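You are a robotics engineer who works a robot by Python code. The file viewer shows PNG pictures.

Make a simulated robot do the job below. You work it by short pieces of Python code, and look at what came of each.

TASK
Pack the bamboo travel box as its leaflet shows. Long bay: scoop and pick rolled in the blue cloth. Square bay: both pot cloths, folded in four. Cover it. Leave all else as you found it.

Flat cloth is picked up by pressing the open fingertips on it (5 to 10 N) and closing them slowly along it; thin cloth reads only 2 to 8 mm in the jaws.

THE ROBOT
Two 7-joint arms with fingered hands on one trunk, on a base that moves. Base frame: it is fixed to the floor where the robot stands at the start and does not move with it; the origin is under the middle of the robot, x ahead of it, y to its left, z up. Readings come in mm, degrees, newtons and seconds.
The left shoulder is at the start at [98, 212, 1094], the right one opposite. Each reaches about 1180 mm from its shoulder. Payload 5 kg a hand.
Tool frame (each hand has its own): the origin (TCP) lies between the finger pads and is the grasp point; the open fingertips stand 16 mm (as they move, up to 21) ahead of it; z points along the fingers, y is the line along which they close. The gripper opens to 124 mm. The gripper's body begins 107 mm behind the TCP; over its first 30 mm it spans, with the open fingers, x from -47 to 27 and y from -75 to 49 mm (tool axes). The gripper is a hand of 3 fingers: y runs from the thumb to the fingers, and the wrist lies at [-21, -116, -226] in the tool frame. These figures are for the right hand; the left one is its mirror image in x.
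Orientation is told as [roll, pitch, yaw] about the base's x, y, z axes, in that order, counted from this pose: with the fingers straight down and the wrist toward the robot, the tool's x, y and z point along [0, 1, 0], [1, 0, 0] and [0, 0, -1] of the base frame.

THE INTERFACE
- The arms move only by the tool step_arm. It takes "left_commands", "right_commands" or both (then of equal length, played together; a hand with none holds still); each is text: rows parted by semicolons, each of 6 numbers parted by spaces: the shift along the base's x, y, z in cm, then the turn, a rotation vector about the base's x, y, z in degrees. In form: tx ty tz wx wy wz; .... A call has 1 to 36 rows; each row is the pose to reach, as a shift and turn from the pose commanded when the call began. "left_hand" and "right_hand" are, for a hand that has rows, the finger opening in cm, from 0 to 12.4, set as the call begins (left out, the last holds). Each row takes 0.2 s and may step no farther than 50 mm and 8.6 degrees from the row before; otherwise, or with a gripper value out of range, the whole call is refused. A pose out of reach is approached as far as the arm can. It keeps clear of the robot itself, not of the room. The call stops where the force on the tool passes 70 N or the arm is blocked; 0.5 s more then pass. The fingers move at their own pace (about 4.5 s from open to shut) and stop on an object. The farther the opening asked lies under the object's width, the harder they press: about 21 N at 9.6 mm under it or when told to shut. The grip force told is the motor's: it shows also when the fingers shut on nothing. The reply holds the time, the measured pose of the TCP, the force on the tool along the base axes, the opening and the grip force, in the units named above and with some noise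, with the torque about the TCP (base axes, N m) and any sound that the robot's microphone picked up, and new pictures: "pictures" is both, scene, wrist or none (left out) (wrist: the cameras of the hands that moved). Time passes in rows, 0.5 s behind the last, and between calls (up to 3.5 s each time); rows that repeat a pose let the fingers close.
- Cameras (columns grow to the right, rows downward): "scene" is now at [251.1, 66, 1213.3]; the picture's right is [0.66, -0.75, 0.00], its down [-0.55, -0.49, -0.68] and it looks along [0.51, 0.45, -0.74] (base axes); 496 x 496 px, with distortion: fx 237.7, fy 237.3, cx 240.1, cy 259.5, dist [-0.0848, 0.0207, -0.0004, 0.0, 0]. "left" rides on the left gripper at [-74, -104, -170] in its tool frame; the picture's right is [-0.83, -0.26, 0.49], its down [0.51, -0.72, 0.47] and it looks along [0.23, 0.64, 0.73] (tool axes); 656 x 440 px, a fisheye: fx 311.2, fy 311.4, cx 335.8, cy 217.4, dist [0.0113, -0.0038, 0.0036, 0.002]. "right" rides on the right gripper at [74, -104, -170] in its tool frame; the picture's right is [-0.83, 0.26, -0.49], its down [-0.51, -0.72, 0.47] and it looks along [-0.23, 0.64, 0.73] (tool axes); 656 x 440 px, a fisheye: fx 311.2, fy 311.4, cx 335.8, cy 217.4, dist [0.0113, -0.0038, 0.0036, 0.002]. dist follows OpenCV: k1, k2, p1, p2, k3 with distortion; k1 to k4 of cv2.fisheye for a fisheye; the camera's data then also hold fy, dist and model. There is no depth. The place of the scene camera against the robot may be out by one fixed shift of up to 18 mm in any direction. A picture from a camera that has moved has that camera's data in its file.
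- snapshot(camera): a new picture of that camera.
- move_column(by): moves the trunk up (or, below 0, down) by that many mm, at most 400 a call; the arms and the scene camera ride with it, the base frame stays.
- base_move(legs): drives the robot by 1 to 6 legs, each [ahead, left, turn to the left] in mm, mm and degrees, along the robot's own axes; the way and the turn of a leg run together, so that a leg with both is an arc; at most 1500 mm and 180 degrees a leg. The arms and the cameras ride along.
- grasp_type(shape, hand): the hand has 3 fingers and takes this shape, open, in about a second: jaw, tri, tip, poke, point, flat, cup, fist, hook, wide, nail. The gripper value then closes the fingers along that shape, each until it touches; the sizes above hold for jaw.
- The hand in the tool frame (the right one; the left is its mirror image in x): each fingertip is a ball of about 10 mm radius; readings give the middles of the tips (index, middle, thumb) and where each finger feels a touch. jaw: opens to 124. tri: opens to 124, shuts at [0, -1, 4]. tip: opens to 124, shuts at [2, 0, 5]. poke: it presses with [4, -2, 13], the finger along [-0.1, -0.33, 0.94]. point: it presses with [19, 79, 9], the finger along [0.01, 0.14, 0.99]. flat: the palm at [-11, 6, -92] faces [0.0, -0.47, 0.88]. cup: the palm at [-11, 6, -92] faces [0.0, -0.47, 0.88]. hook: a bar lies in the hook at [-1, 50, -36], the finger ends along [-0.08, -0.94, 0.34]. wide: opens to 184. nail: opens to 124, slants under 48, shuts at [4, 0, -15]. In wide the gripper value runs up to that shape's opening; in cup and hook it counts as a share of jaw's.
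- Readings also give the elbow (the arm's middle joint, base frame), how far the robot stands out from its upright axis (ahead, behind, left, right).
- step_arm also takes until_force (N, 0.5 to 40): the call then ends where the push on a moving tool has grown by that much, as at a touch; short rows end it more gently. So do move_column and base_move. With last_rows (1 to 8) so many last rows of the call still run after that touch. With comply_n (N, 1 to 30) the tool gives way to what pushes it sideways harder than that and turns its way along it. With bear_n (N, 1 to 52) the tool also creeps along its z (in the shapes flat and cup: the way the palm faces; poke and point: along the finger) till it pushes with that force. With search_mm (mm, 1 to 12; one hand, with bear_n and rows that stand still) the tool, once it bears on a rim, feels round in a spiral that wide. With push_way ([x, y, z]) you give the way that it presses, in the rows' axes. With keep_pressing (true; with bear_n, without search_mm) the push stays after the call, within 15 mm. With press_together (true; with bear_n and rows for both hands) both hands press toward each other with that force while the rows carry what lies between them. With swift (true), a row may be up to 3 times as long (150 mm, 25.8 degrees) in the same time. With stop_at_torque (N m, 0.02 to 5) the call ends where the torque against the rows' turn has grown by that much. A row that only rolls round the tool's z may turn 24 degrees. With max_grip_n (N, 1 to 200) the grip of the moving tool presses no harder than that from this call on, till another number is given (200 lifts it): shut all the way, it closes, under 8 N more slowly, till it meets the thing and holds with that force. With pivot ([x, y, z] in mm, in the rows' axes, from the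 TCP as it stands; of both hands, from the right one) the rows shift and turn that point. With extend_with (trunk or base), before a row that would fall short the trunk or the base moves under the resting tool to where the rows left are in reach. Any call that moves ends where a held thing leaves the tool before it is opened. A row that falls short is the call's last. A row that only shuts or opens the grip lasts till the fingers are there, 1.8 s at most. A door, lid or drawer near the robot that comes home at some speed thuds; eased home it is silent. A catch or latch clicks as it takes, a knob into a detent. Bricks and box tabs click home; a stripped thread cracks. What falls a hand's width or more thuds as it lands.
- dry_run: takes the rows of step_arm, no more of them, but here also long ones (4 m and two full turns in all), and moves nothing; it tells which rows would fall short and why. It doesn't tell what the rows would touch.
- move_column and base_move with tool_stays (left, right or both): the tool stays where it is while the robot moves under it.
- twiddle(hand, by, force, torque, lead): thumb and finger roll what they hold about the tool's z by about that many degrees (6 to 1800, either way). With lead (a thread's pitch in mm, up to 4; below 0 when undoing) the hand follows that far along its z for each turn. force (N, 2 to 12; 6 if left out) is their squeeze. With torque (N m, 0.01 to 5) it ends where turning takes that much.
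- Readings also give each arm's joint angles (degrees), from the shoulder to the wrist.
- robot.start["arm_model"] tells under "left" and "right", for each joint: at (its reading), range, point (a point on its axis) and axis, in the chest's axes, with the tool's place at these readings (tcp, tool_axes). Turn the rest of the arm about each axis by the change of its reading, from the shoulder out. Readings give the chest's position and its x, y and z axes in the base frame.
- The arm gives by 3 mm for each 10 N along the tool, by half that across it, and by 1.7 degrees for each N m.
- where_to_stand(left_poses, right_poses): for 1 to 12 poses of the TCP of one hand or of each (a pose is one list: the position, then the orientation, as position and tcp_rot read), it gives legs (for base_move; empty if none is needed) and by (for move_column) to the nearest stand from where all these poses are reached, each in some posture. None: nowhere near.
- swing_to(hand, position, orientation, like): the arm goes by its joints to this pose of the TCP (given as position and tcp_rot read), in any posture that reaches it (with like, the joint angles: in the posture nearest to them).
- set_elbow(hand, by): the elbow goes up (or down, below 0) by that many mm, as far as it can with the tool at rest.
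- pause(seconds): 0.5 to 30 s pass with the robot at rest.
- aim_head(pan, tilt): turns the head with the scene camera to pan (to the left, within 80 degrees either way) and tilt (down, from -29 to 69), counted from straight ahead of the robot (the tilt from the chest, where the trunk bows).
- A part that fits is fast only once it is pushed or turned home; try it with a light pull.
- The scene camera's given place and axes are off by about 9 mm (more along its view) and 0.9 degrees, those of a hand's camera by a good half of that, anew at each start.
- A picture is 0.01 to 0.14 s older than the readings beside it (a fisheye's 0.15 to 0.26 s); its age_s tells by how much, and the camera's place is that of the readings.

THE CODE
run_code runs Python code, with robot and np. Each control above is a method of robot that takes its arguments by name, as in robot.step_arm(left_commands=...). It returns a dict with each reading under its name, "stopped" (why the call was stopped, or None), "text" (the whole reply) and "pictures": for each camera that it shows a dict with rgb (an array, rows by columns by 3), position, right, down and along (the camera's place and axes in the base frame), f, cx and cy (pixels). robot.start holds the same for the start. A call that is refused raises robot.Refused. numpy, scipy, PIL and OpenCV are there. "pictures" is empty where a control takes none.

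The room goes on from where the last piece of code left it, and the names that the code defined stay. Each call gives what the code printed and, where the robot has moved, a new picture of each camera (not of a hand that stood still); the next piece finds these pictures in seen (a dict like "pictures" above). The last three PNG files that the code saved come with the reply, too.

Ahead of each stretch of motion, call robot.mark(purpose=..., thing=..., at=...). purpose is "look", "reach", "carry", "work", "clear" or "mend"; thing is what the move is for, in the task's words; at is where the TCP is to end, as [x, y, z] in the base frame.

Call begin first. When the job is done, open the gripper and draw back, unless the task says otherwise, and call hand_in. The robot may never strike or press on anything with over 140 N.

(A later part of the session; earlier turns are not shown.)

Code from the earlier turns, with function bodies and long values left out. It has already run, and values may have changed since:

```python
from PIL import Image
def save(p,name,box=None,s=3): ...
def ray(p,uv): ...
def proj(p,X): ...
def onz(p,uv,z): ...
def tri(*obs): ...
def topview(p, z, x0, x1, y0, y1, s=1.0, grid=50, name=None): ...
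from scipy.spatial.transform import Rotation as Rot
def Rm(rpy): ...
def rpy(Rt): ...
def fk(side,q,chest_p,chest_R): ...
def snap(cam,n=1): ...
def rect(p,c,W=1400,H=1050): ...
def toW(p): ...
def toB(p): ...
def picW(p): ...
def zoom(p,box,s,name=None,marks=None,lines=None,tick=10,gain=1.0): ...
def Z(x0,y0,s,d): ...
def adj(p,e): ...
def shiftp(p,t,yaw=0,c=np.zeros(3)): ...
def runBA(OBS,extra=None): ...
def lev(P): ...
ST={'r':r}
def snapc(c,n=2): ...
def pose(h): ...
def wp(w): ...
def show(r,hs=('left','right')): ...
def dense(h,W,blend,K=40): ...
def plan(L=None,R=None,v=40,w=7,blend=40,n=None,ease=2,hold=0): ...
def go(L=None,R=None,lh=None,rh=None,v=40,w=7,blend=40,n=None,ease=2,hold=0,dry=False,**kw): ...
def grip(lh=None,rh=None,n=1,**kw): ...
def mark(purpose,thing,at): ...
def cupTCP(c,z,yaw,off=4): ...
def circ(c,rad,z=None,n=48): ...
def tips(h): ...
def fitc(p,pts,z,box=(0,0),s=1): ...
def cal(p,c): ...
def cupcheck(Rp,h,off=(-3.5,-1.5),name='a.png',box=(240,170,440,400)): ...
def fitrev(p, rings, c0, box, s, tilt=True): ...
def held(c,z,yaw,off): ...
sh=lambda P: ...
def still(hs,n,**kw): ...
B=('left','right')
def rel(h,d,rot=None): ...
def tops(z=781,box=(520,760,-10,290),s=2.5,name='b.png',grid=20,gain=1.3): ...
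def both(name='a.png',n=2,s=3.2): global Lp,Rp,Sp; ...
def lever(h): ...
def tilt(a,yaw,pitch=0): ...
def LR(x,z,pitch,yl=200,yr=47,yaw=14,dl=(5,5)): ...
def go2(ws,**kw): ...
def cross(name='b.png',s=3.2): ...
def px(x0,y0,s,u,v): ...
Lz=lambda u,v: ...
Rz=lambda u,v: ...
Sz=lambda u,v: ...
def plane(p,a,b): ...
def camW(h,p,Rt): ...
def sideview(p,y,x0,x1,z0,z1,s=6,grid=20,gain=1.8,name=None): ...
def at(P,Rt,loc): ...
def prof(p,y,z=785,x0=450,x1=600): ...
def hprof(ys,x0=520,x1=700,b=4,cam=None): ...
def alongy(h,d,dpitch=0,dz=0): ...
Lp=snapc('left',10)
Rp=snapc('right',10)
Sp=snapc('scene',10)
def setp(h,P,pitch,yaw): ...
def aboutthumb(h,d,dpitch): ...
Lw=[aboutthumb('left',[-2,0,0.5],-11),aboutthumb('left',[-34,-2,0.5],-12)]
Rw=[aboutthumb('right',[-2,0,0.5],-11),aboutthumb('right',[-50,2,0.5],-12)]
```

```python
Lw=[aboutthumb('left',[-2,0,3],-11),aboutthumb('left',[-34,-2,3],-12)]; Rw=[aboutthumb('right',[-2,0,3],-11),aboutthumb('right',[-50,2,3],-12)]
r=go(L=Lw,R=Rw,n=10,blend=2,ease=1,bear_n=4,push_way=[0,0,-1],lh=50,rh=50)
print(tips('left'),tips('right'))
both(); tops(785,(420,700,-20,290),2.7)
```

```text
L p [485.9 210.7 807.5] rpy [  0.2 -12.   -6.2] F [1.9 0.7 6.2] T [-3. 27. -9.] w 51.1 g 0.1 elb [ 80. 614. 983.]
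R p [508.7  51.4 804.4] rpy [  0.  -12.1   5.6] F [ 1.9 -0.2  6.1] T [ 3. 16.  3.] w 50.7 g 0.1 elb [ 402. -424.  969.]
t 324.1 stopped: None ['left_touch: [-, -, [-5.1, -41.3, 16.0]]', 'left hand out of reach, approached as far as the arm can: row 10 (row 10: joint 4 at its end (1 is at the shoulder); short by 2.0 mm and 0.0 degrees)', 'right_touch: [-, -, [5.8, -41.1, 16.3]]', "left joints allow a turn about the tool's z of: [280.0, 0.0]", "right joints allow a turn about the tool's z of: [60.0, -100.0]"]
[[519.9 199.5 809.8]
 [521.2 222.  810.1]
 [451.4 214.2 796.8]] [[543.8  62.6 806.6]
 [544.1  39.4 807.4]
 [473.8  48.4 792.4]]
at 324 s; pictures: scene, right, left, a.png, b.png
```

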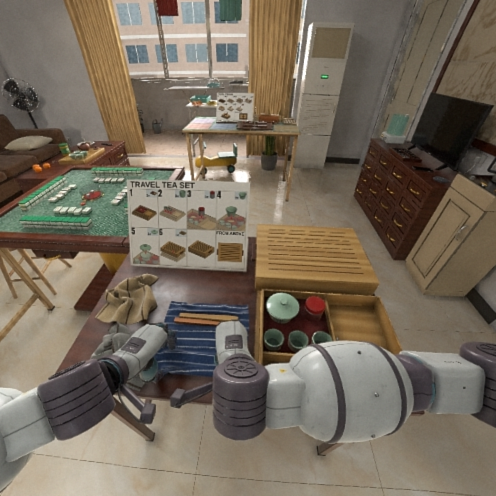

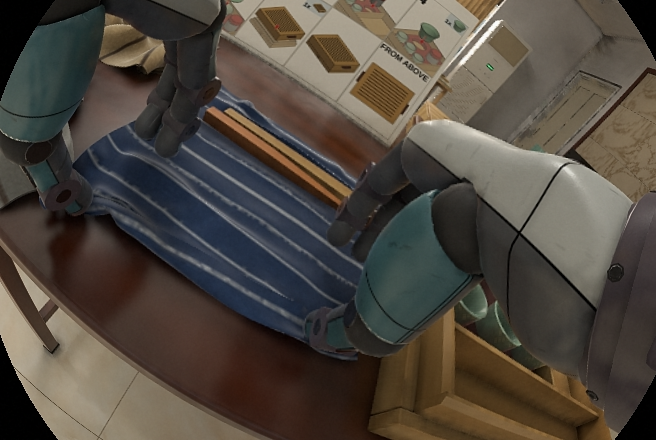

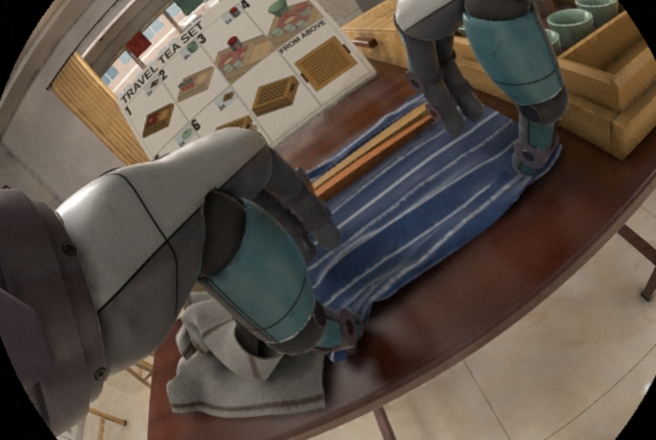

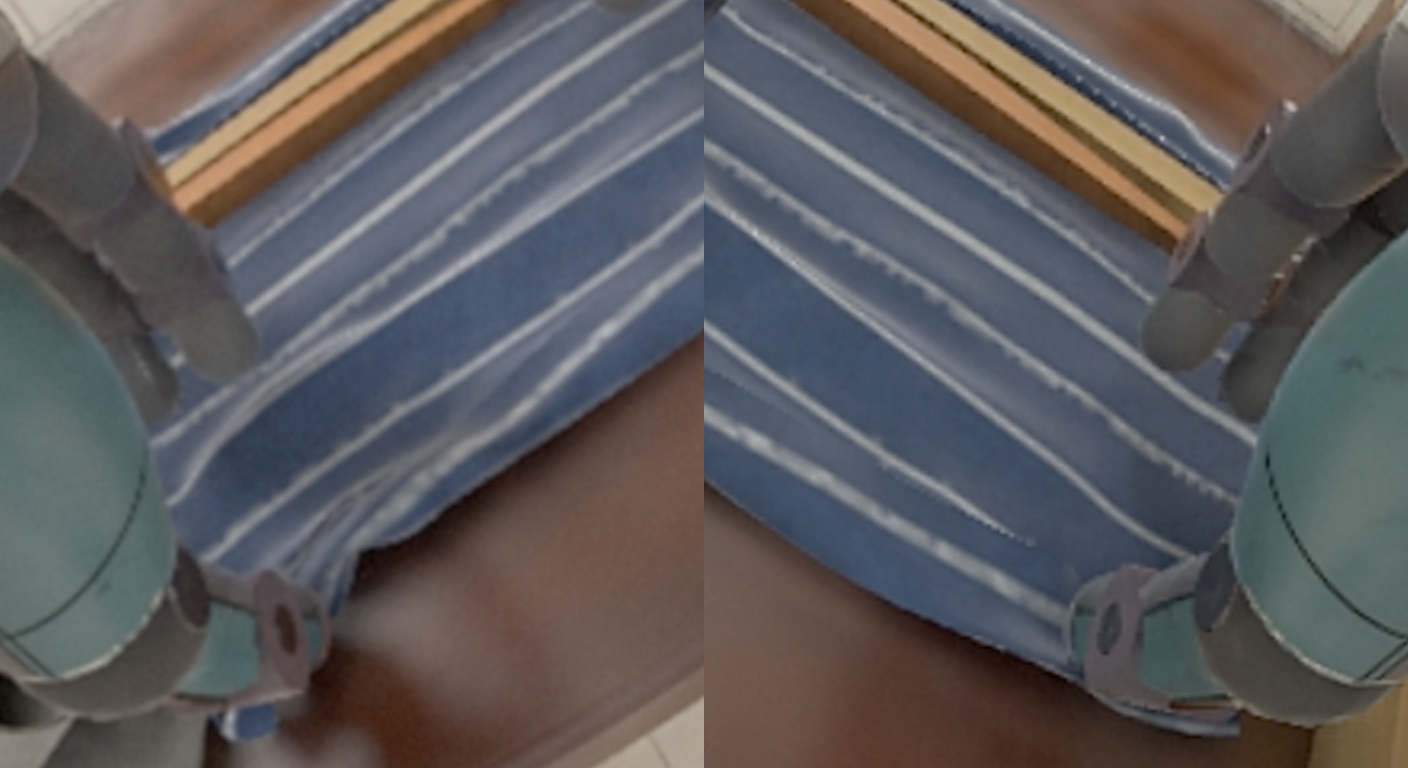

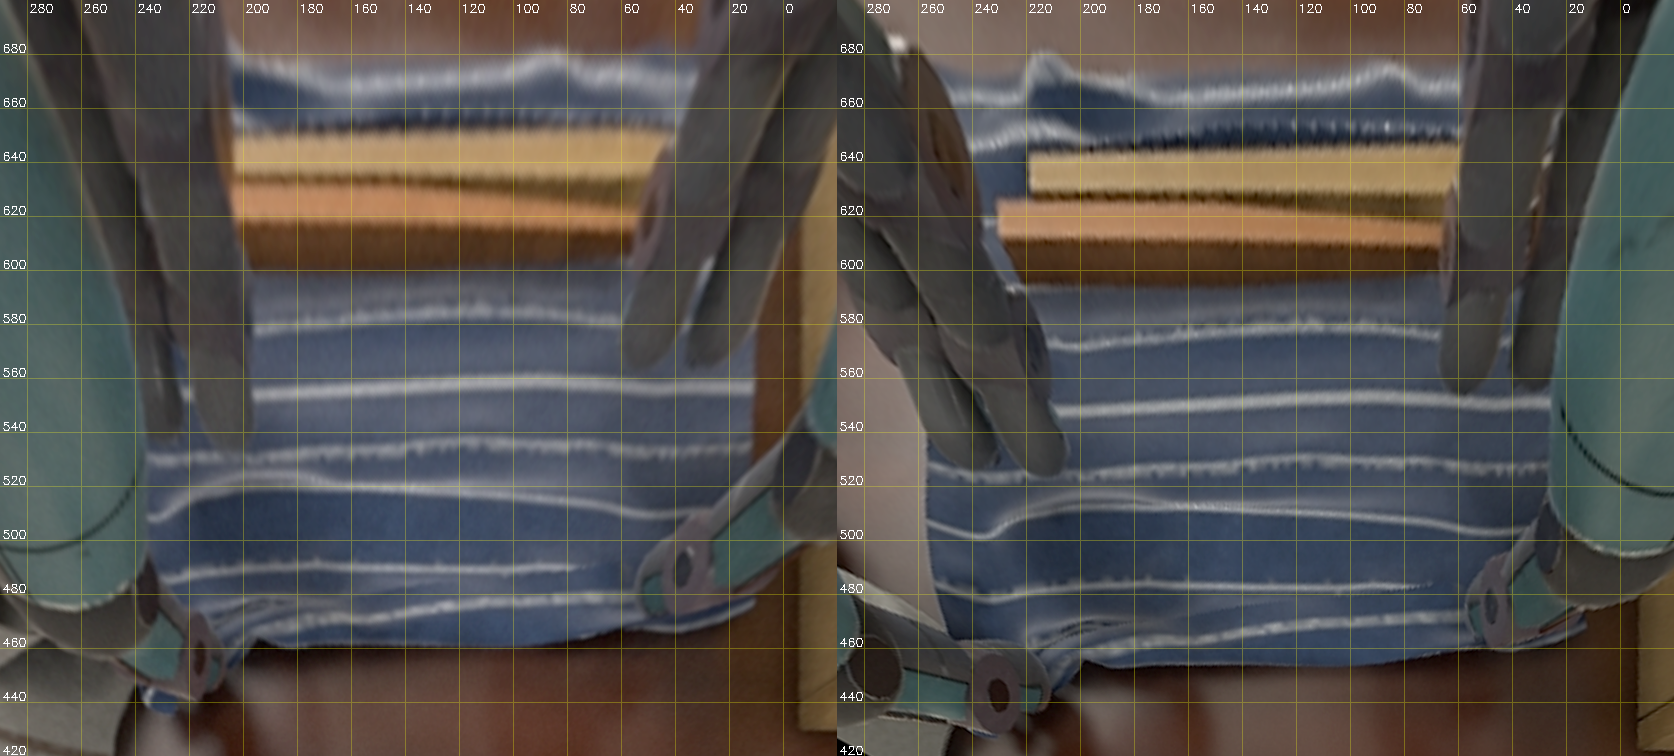

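```python
mark('work','roll scoop and pick in the blue cloth',[661,50,835])
r=go(L=[[505,213,835,0,0,-10],[664,226,845,0,-0.7,-90]],R=[[525,50,832,0,0,10],[661,48,840,0,-0.7,90]],v=[14,30],w=[5,8][1],blend=15,ease=1.5,lh=42,rh=42)
both(); tops(783,(560,740,-20,290),2.7); zoom(Sp,(140,285,270,385),10,'c.png',gain=1.7,tick=0); print(tips('left'),tips('right'))
```

```text
L p [662.3 225.8 843.5] rpy [  0.   -1.1 -89.7] F [ 0.4  0.3 -0.3] T [-9.  6. -1.] w 41.7 g 0.0 elb [ 301.  562. 1011.]
R p [660.   49.  837.4] rpy [ 0.4 -0.8 90.2] F [ 0.2  0.3 -0.4] T [-3.  3.  3.] w 40.4 g 0.1 elb [ 467. -452. 1118.]
t 327.6 stopped: None ["left joints allow a turn about the tool's z of: [140.0, -140.0]", "right joints allow a turn about the tool's z of: [180.0, -150.0]"]
[[654.6 195.7 839.2]
 [677.8 194.3 839.8]
 [662.6 258.5 838.6]] [[651.6  80.1 832.7]
 [675.1  79.2 832.9]
 [660.1  17.  833.1]]
at 328 s; pictures: scene, right, left, a.png, b.png, c.png
```

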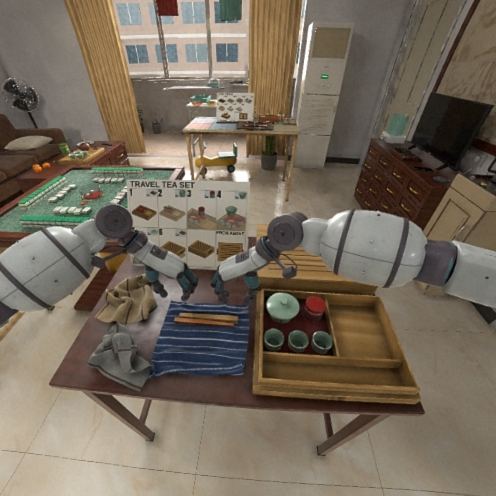

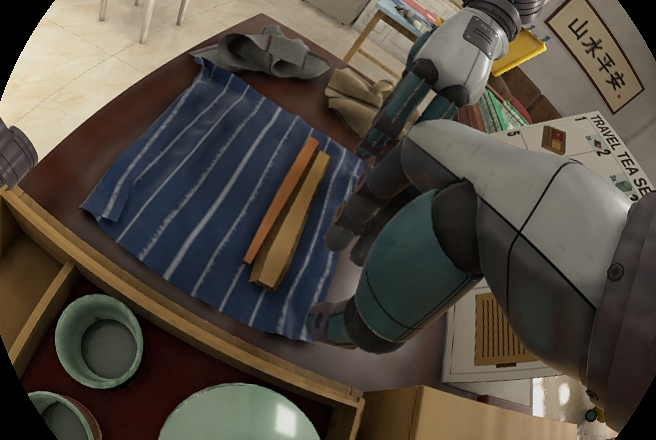

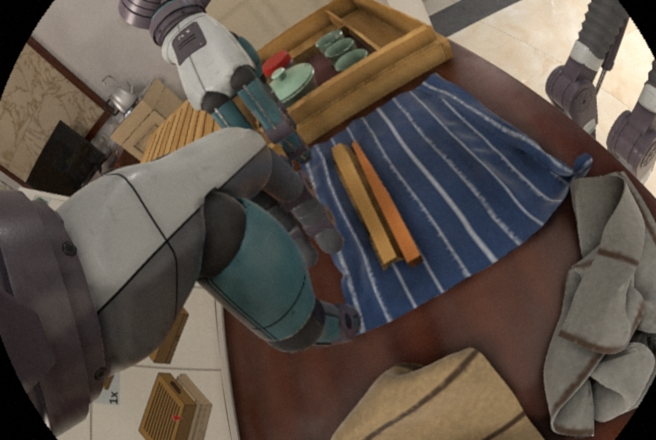

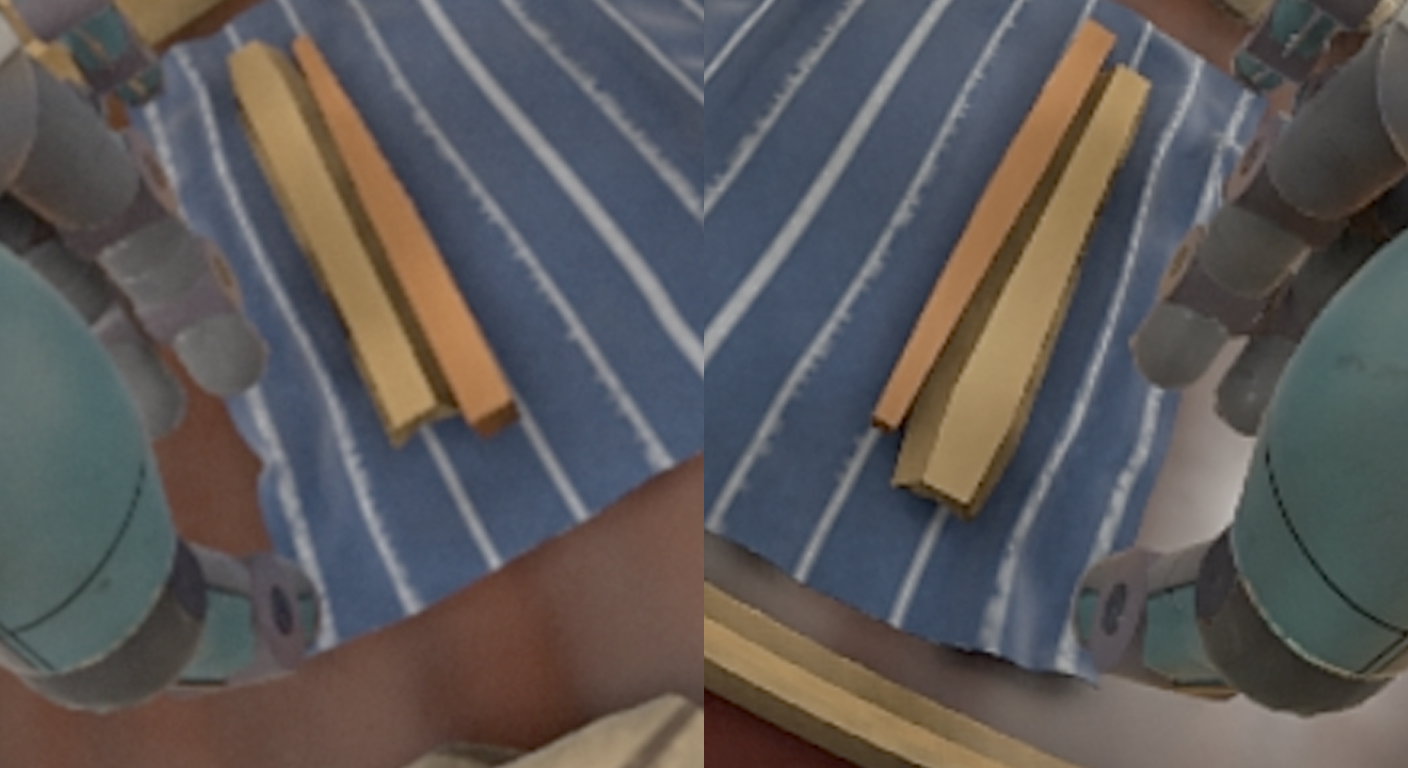

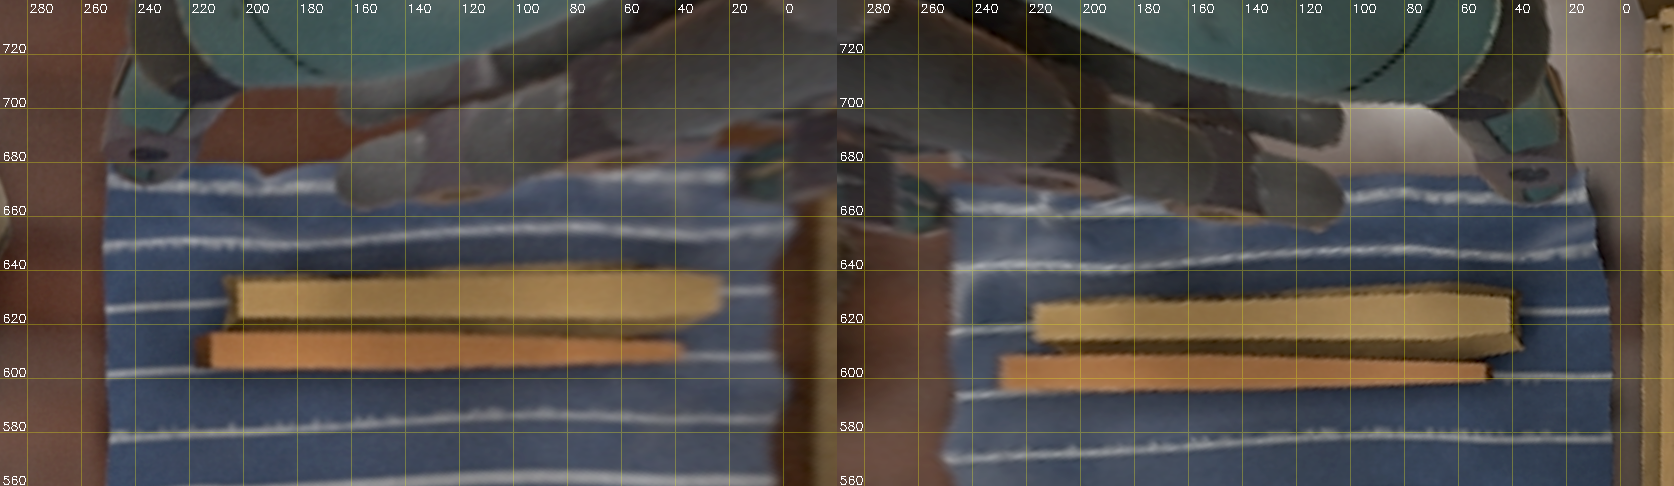

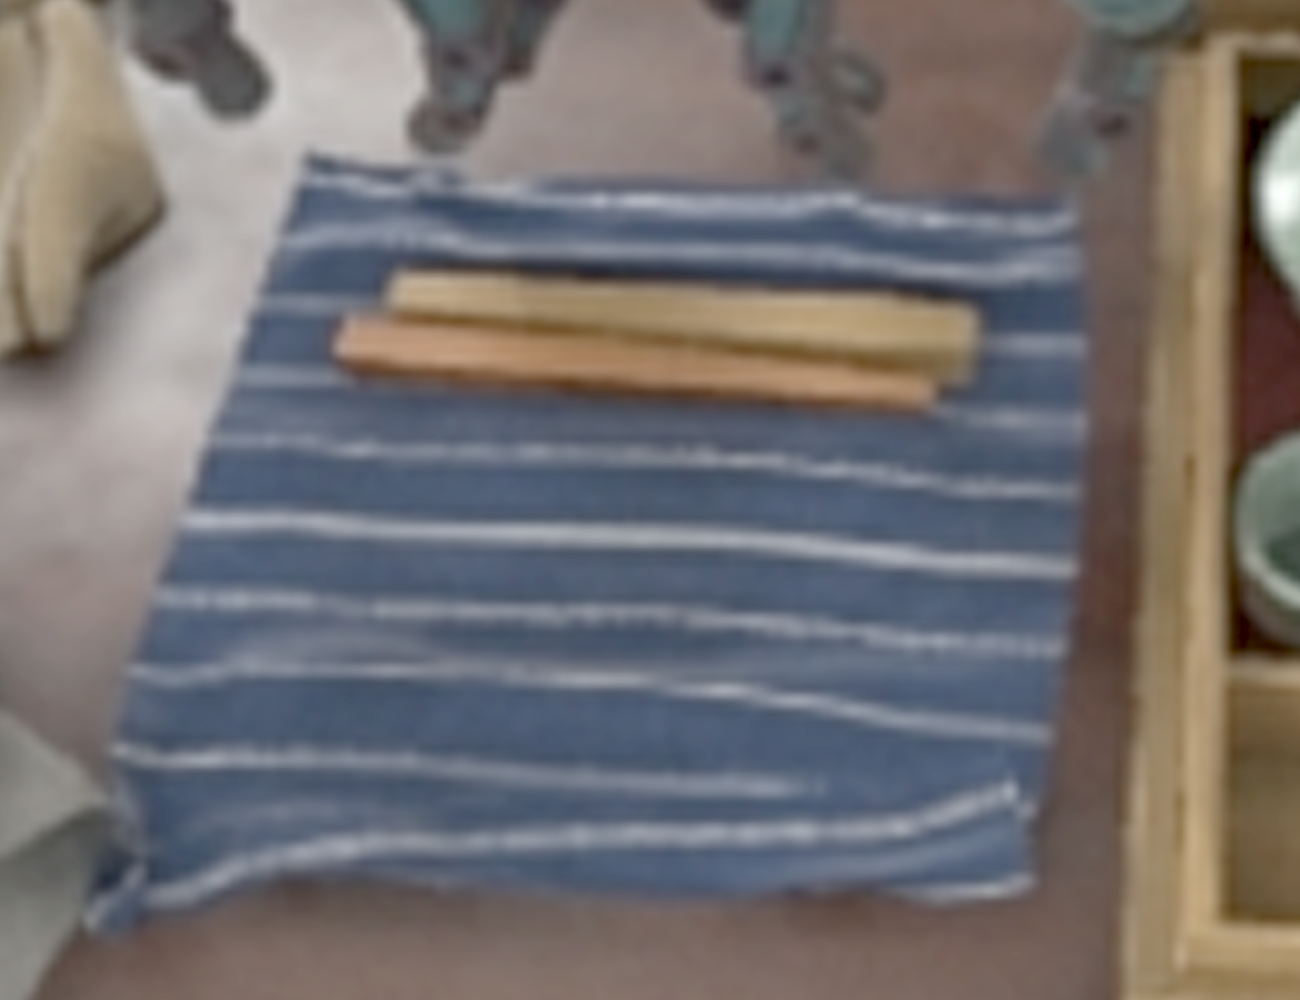

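```python
r=go(L=[[666,211,802,0,-0.5,-90]],R=[[661,49,797,0,-0.5,90]],n=7,ease=1.5)
r=still(B,4,bear_n=9)
eL,eR=lever('left'),lever('right'); print(tips('left'),tips('right'))
both()
```

```text
L p [666.1 210.9 801.3] rpy [ -0.1  -0.6 -90.1] F [0.3 0.4 1. ] T [-3.  6. -2.] w 41.7 g 0.0 elb [304. 549. 997.]
R p [661.   48.4 796.4] rpy [-0.  -0.8 90.2] F [-0.2  0.2 -0.1] T [-3. -4.  1.] w 40.4 g 0.0 elb [ 464. -447. 1100.]
t 329.5 stopped: None ['left_touch: [-, -, [-4.0, -35.8, 16.5]]', "left joints allow a turn about the tool's z of: [140.0, -140.0]", "right joints allow a turn about the tool's z of: [180.0, -150.0]"]
L p [666.1 210.5 800.9] rpy [  0.2  -0.3 -90. ] F [1.3 0.9 9.6] T [11. 12.  1.] w 43.0 g 0.1 elb [305. 548. 997.]
R p [660.6  48.6 794.1] rpy [-0.2 -0.2 90.1] F [-1.1 -0.7  9.4] T [-41.  -3.  -2.] w 43.4 g 0.1 elb [ 464. -444. 1100.]
t 330.8 stopped: None ['left_touch: [[-13.3, 31.8, 15.6], -, [-5.0, -36.8, 17.1]]', 'right_touch: [-, -, [4.7, -37.6, 16.3]]', "left joints allow a turn about the tool's z of: [140.0, -140.0]", "right joints allow a turn about the tool's z of: [180.0, -150.0]"]
left Ftool [ 1.3 -0.8 -9.6] load centre y_t -9.9
right Ftool [ 1.  -0.7 -9.4] load centre y_t -43.0
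[[656.8 180.1 796. ]
 [681.5 179.  796.8]
 [666.4 242.4 797.4]] [[651.4  78.6 789. ]
 [675.9  78.8 789.5]
 [660.8  16.4 790.8]]
at 331 s; pictures: scene, right, left, a.png
```

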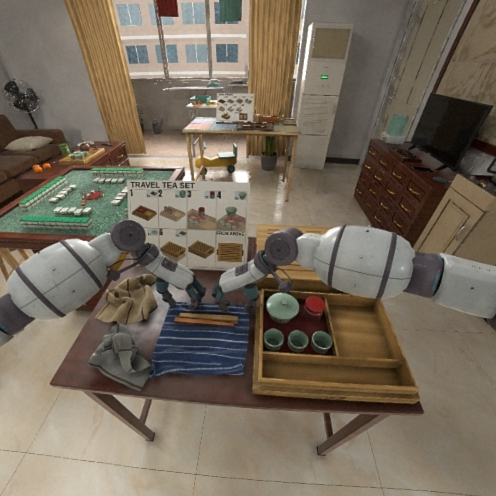

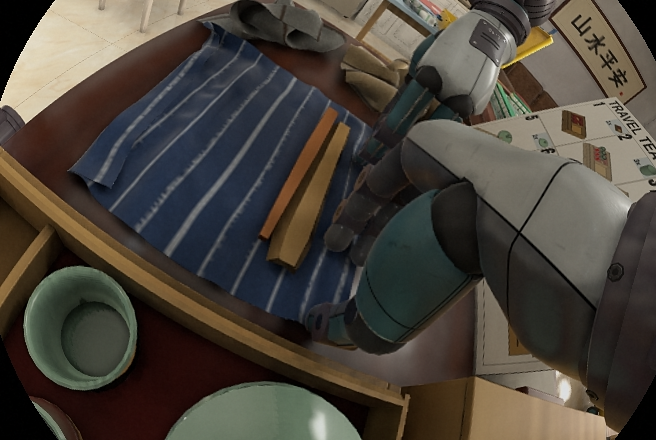

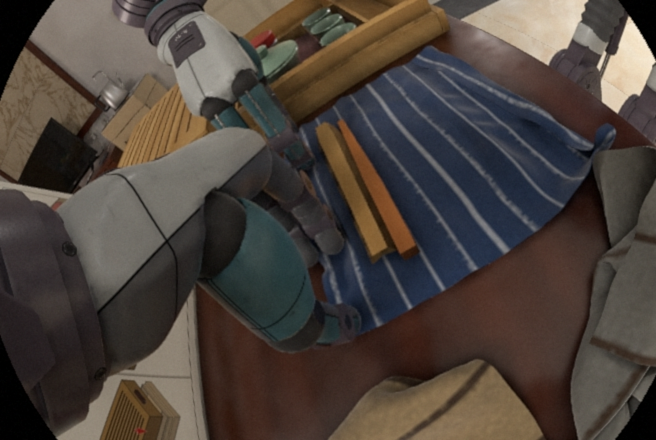

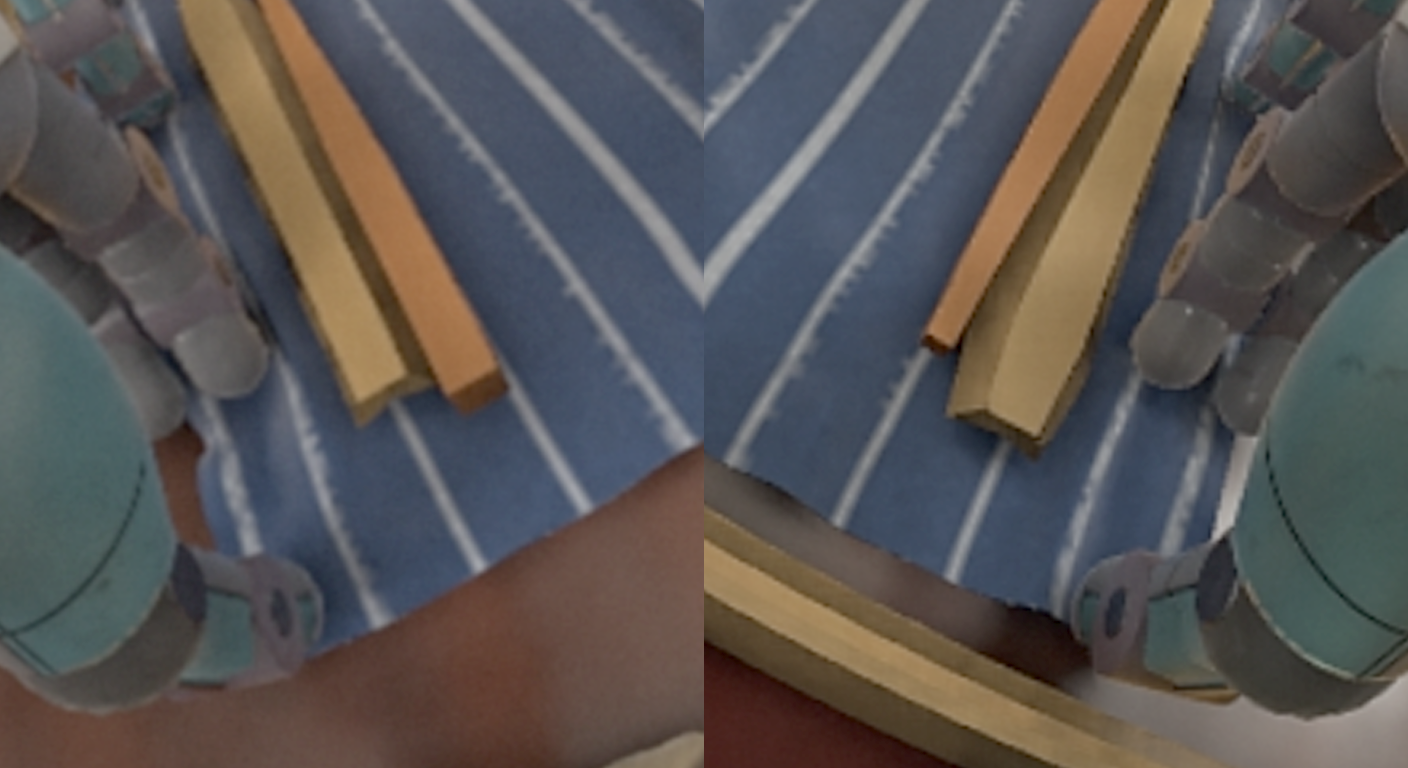

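```python
r=go(L=[alongy('left',12,-0.3)],R=[alongy('right',12,0.2)],n=8,ease=0.5,hold=3,bear_n=9,lh=0,rh=0,max_grip_n=16)
r=go(L=[rel('left',[-10,0,25])],R=[rel('right',[-10,0,25])],n=5,ease=2)
both(); zoom(Sp,(140,275,270,385),10,'c.png',gain=1.7,tick=0)
```

```text
L p [665.7 199.2 801.4] rpy [  0.1  -0.1 -90. ] F [-0.4  0.3 10.2] T [ 5. 10.  5.] w 0.0 g 15.8 elb [309. 543. 994.]
R p [660.6  60.8 794.4] rpy [-0.4 -0.3 90.1] F [-0.2  4.   6.3] T [ 0. -3.  4.] w 0.0 g 15.3 elb [ 469. -436. 1098.]
t 333.6 stopped: None ['left_touch: [-, -, [-2.2, -14.4, 15.6]]', 'right_touch: [-, -, [4.7, -10.4, 16.2]]', "left joints allow a turn about the tool's z of: [140.0, -140.0]", "right joints allow a turn about the tool's z of: [180.0, -150.0]"]
L p [656.2 197.9 820.6] rpy [  0.1  -0.4 -90. ] F [ 0.3 -2.8 -0.3] T [-14.   3.   4.] w 0.0 g 15.8 elb [ 304.  551. 1000.]
R p [650.6  61.3 815. ] rpy [-0.3 -0.5 90.1] F [-0.3  3.1 -0.1] T [ 5. -2. -1.] w 0.0 g 15.6 elb [ 468. -444. 1106.]
t 335.1 stopped: None ["left joints allow a turn about the tool's z of: [140.0, -140.0]", "right joints allow a turn about the tool's z of: [180.0, -160.0]"]
at 336 s; pictures: scene, right, left, a.png, c.png
```

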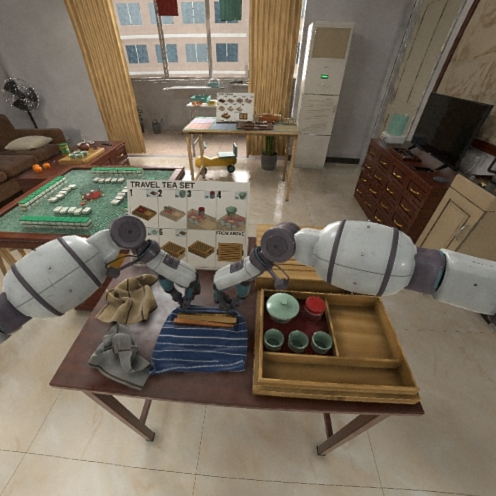

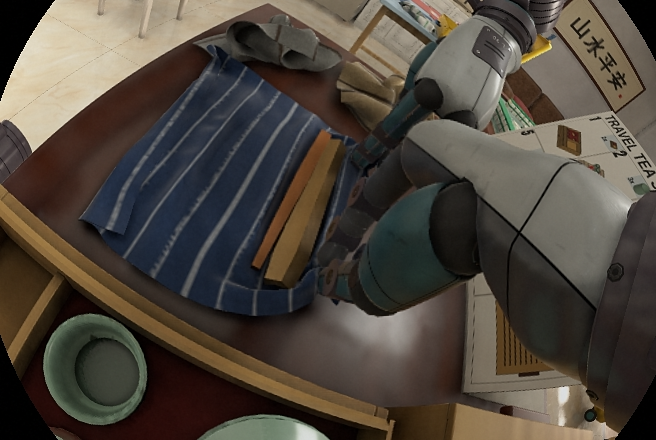

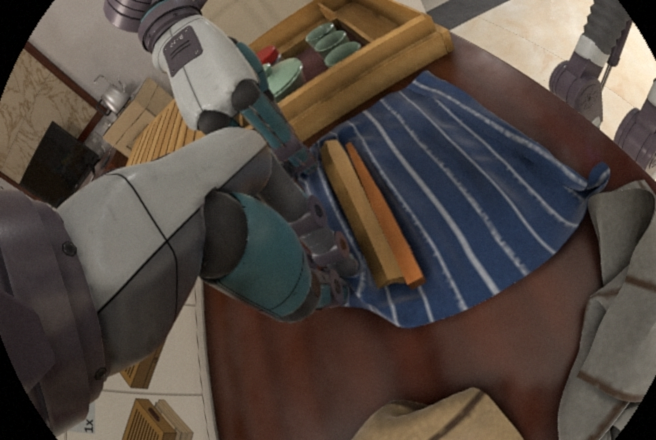

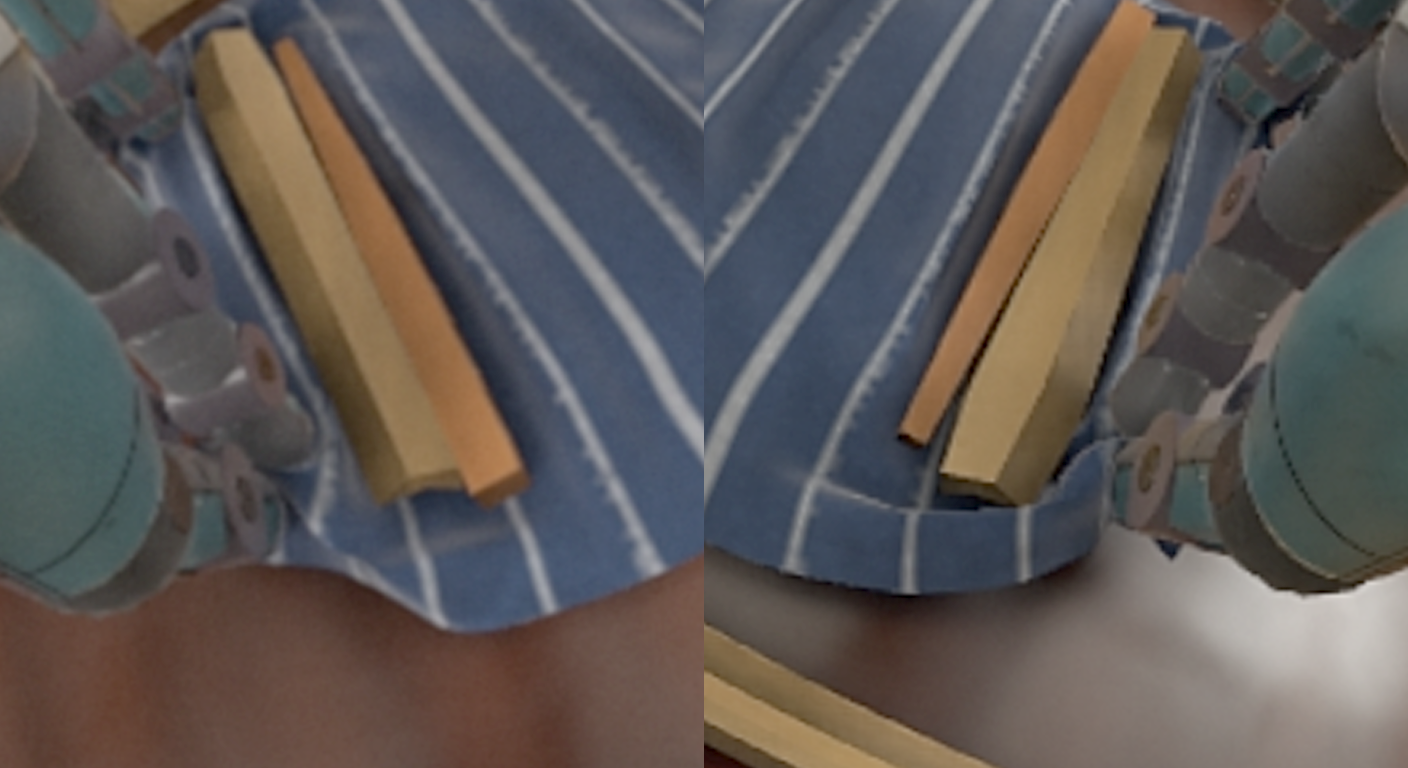

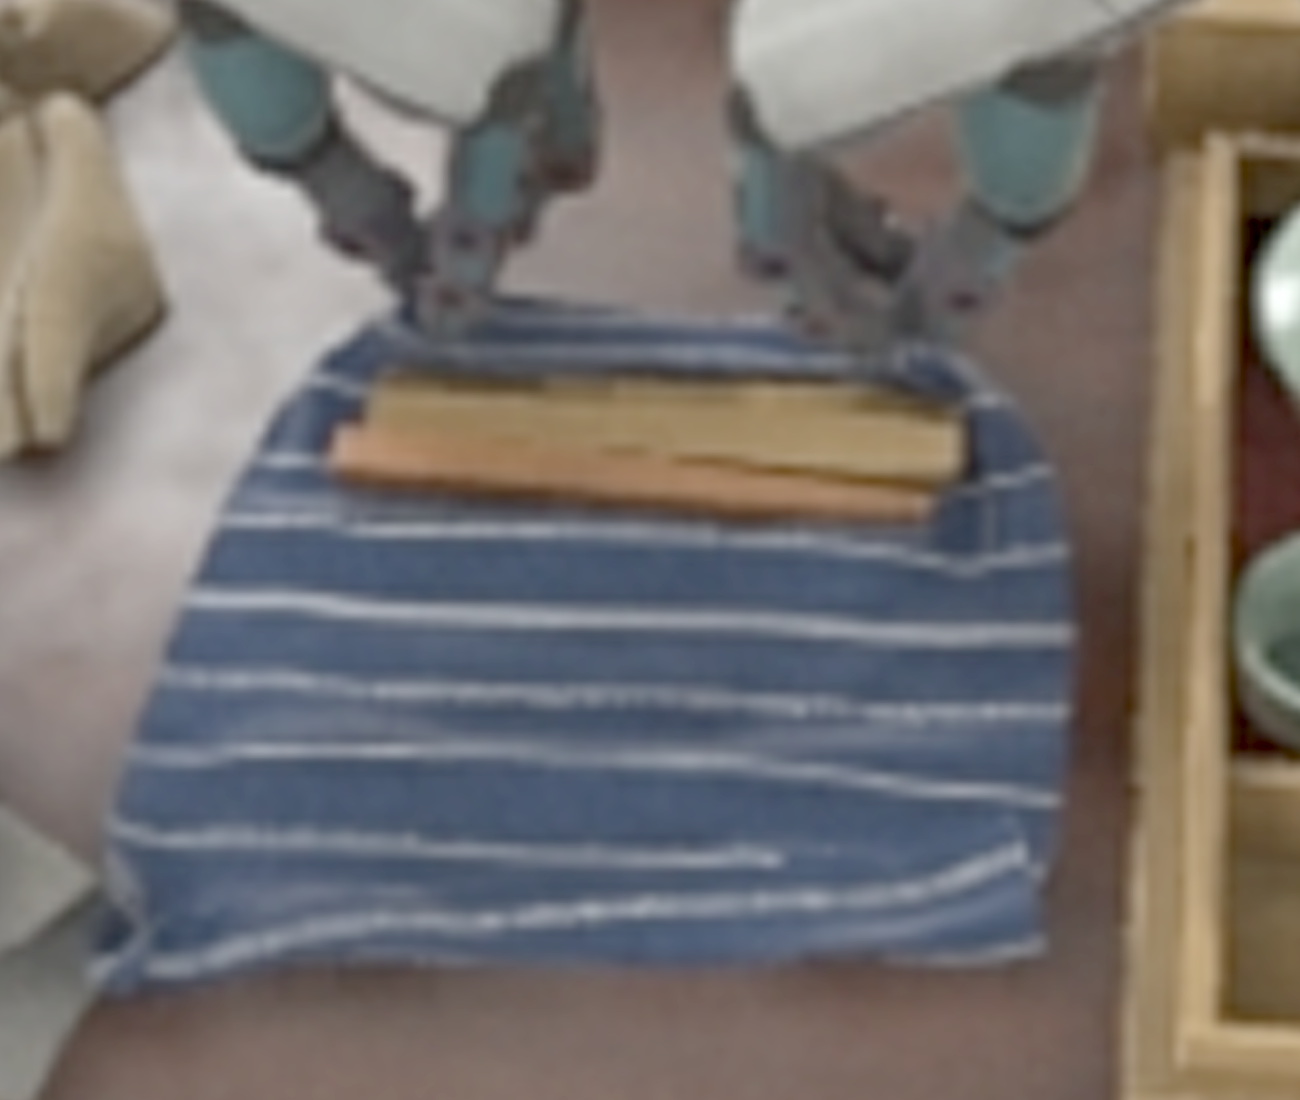

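```python
r=go(L=[rel('left',[-12,-1,20]),rel('left',[-40,-1.5,32])],R=[rel('right',[-12,1,20]),rel('right',[-40,1.5,32])],n=8,blend=15,ease=1.5)
both(); zoom(Sp,(140,275,270,385),10,'c.png',gain=1.7,tick=0)
Image.fromarray(np.hstack([zoom(Lp,(290,130,520,370),3.4,gain=1.6,tick=0),zoom(Rp,(150,130,380,370),3.4,gain=1.6,tick=0)])).save('a.png')
```

```text
L p [615.7 197.3 853.3] rpy [  0.1  -0.3 -90. ] F [ 0.6 -0.7 -0.2] T [-9.  8. -2.] w 0.0 g 15.9 elb [ 284.  574. 1014.]
R p [611.3  61.9 847.3] rpy [-0.4 -0.4 90. ] F [ 0.3  1.3 -0.1] T [-1.  5.  5.] w 0.0 g 15.7 elb [ 463. -461. 1123.]
t 339.1 stopped: None ["left joints allow a turn about the tool's z of: [150.0, -130.0]", "right joints allow a turn about the tool's z of: [170.0, -160.0]"]
at 339 s; pictures: scene, right, left, c.png, a.png
```

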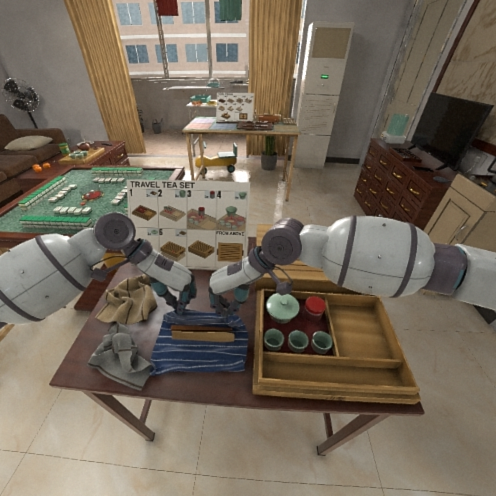

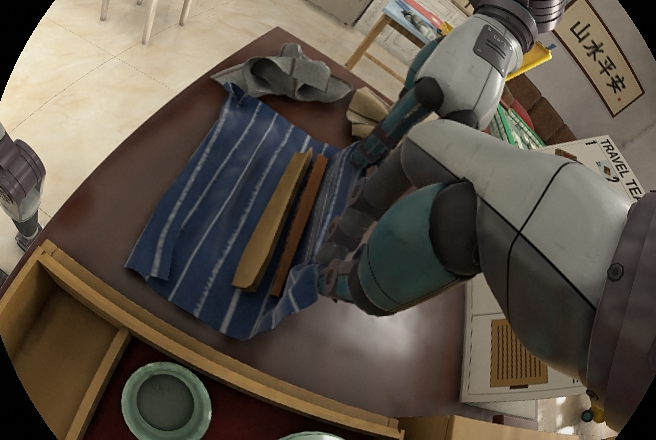

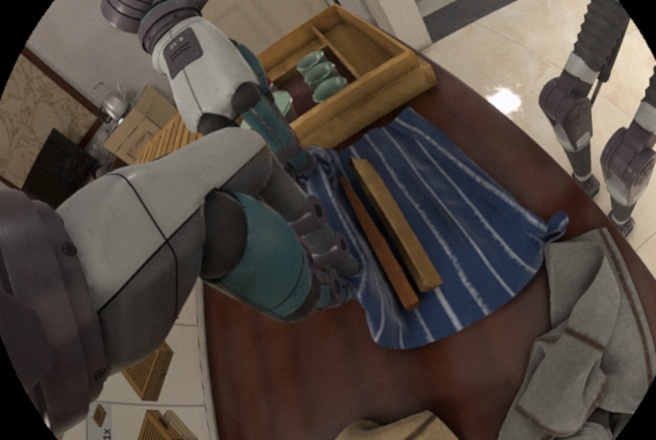

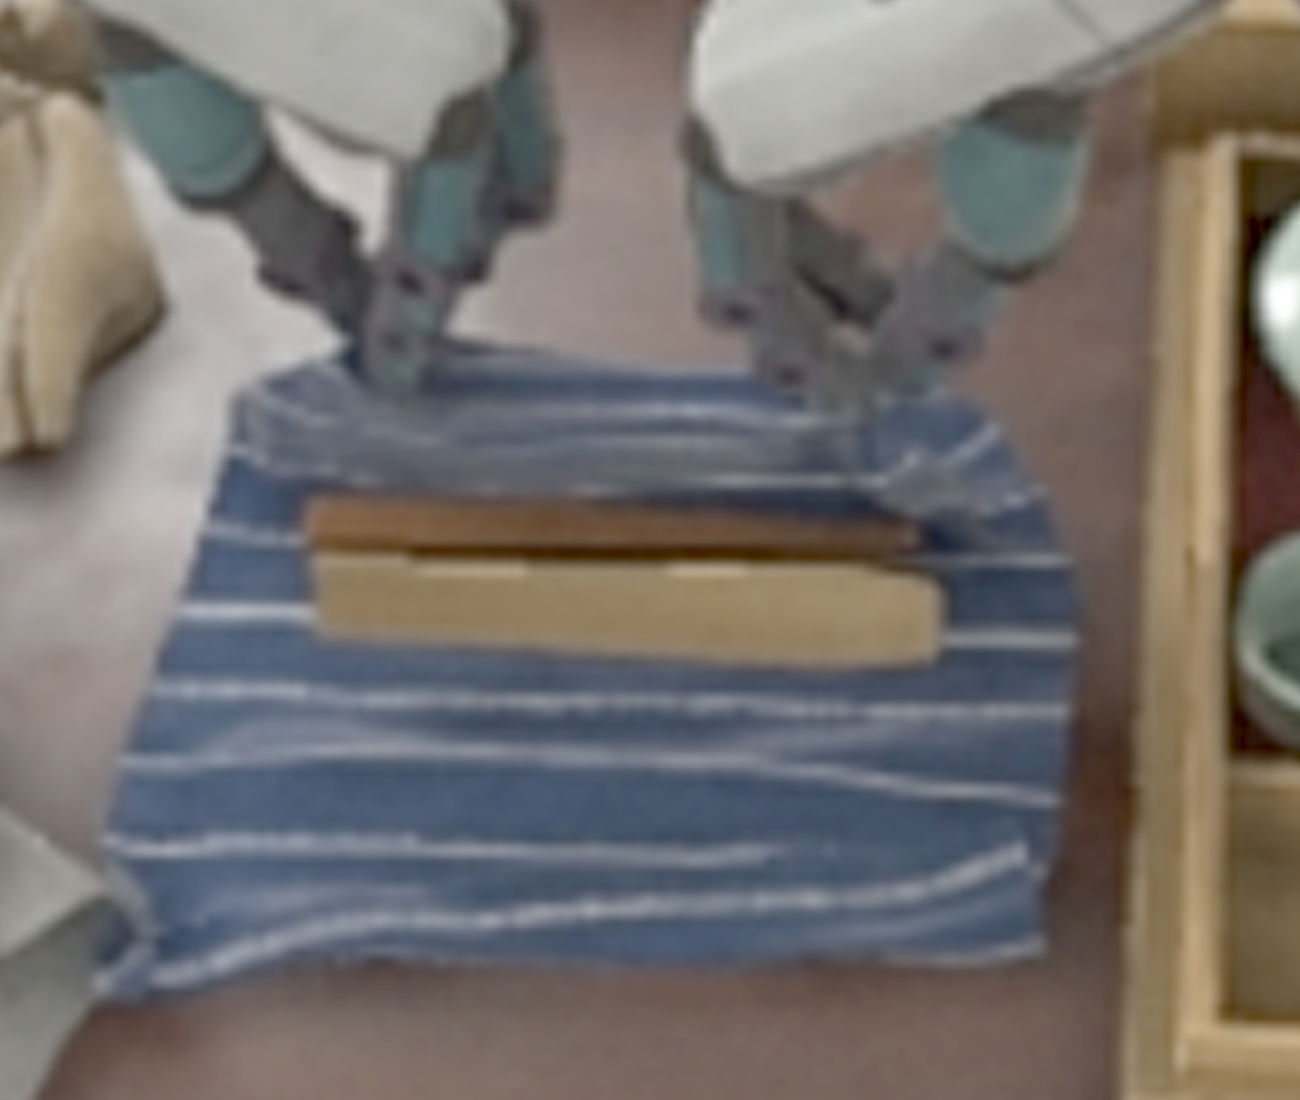

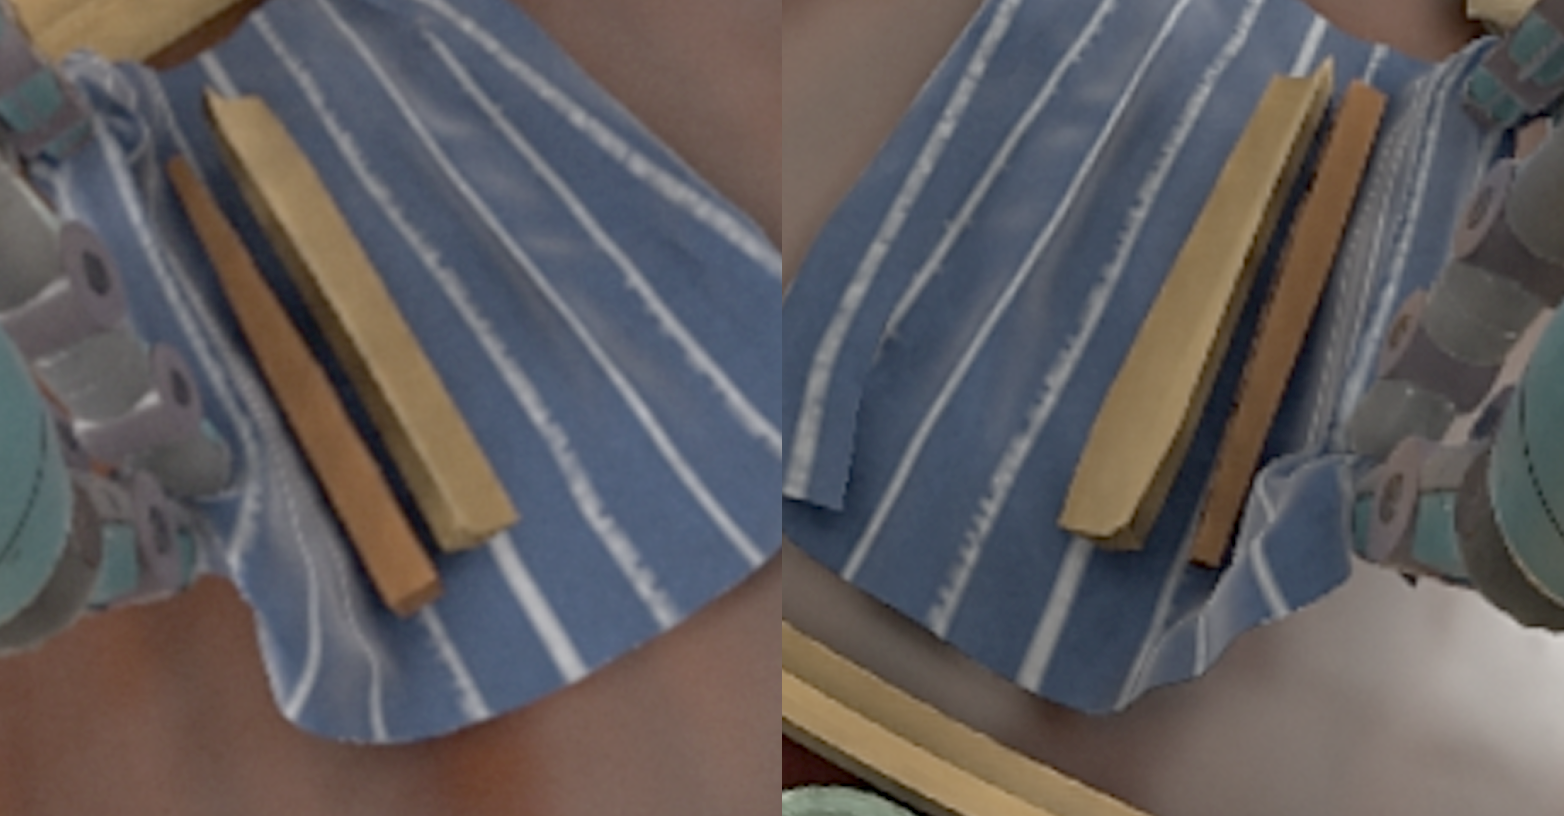

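```python
mark('work','roll scoop and pick in the blue cloth',[520,62,815])
r=go(L=[([578,197.5,850],tilt(-12,-90)),([545,197.5,836],tilt(-26,-90)),([524,197.5,820],tilt(-35,-90))],R=[([573,62,845],tilt(-12,90)),([540,62,831],tilt(-26,90)),([519,62,815],tilt(-35,90))],v=13,w=6,blend=20,ease=1.5)
both(); zoom(Sp,(140,285,270,395),10,'c.png',gain=1.7,tick=0); tops(790,(430,630,-20,290),2.7)
Image.fromarray(np.hstack([zoom(Lp,(290,130,520,370),3.4,gain=1.6,tick=0),zoom(Rp,(150,130,380,370),3.4,gain=1.6,tick=0)])).save('a.png')
```

```text
L p [524.5 197.  819.6] rpy [ 34.8  -0.3 -90.5] F [0.5 0.2 0.7] T [  2.  14. -10.] w 0.0 g 16.2 elb [ 131.  652. 1064.]
R p [519.1  62.1 815.4] rpy [-34.9   0.   89.8] F [ 0.2 -0.8 -0.5] T [12.  0. 11.] w 0.0 g 16.3 elb [ 403. -495. 1044.]
t 341.7 stopped: None ["left joints allow a turn about the tool's z of: [210.0, -90.0]", "right joints allow a turn about the tool's z of: [200.0, -240.0]"]
at 342 s; pictures: scene, right, left, c.png, b.png, a.png
```

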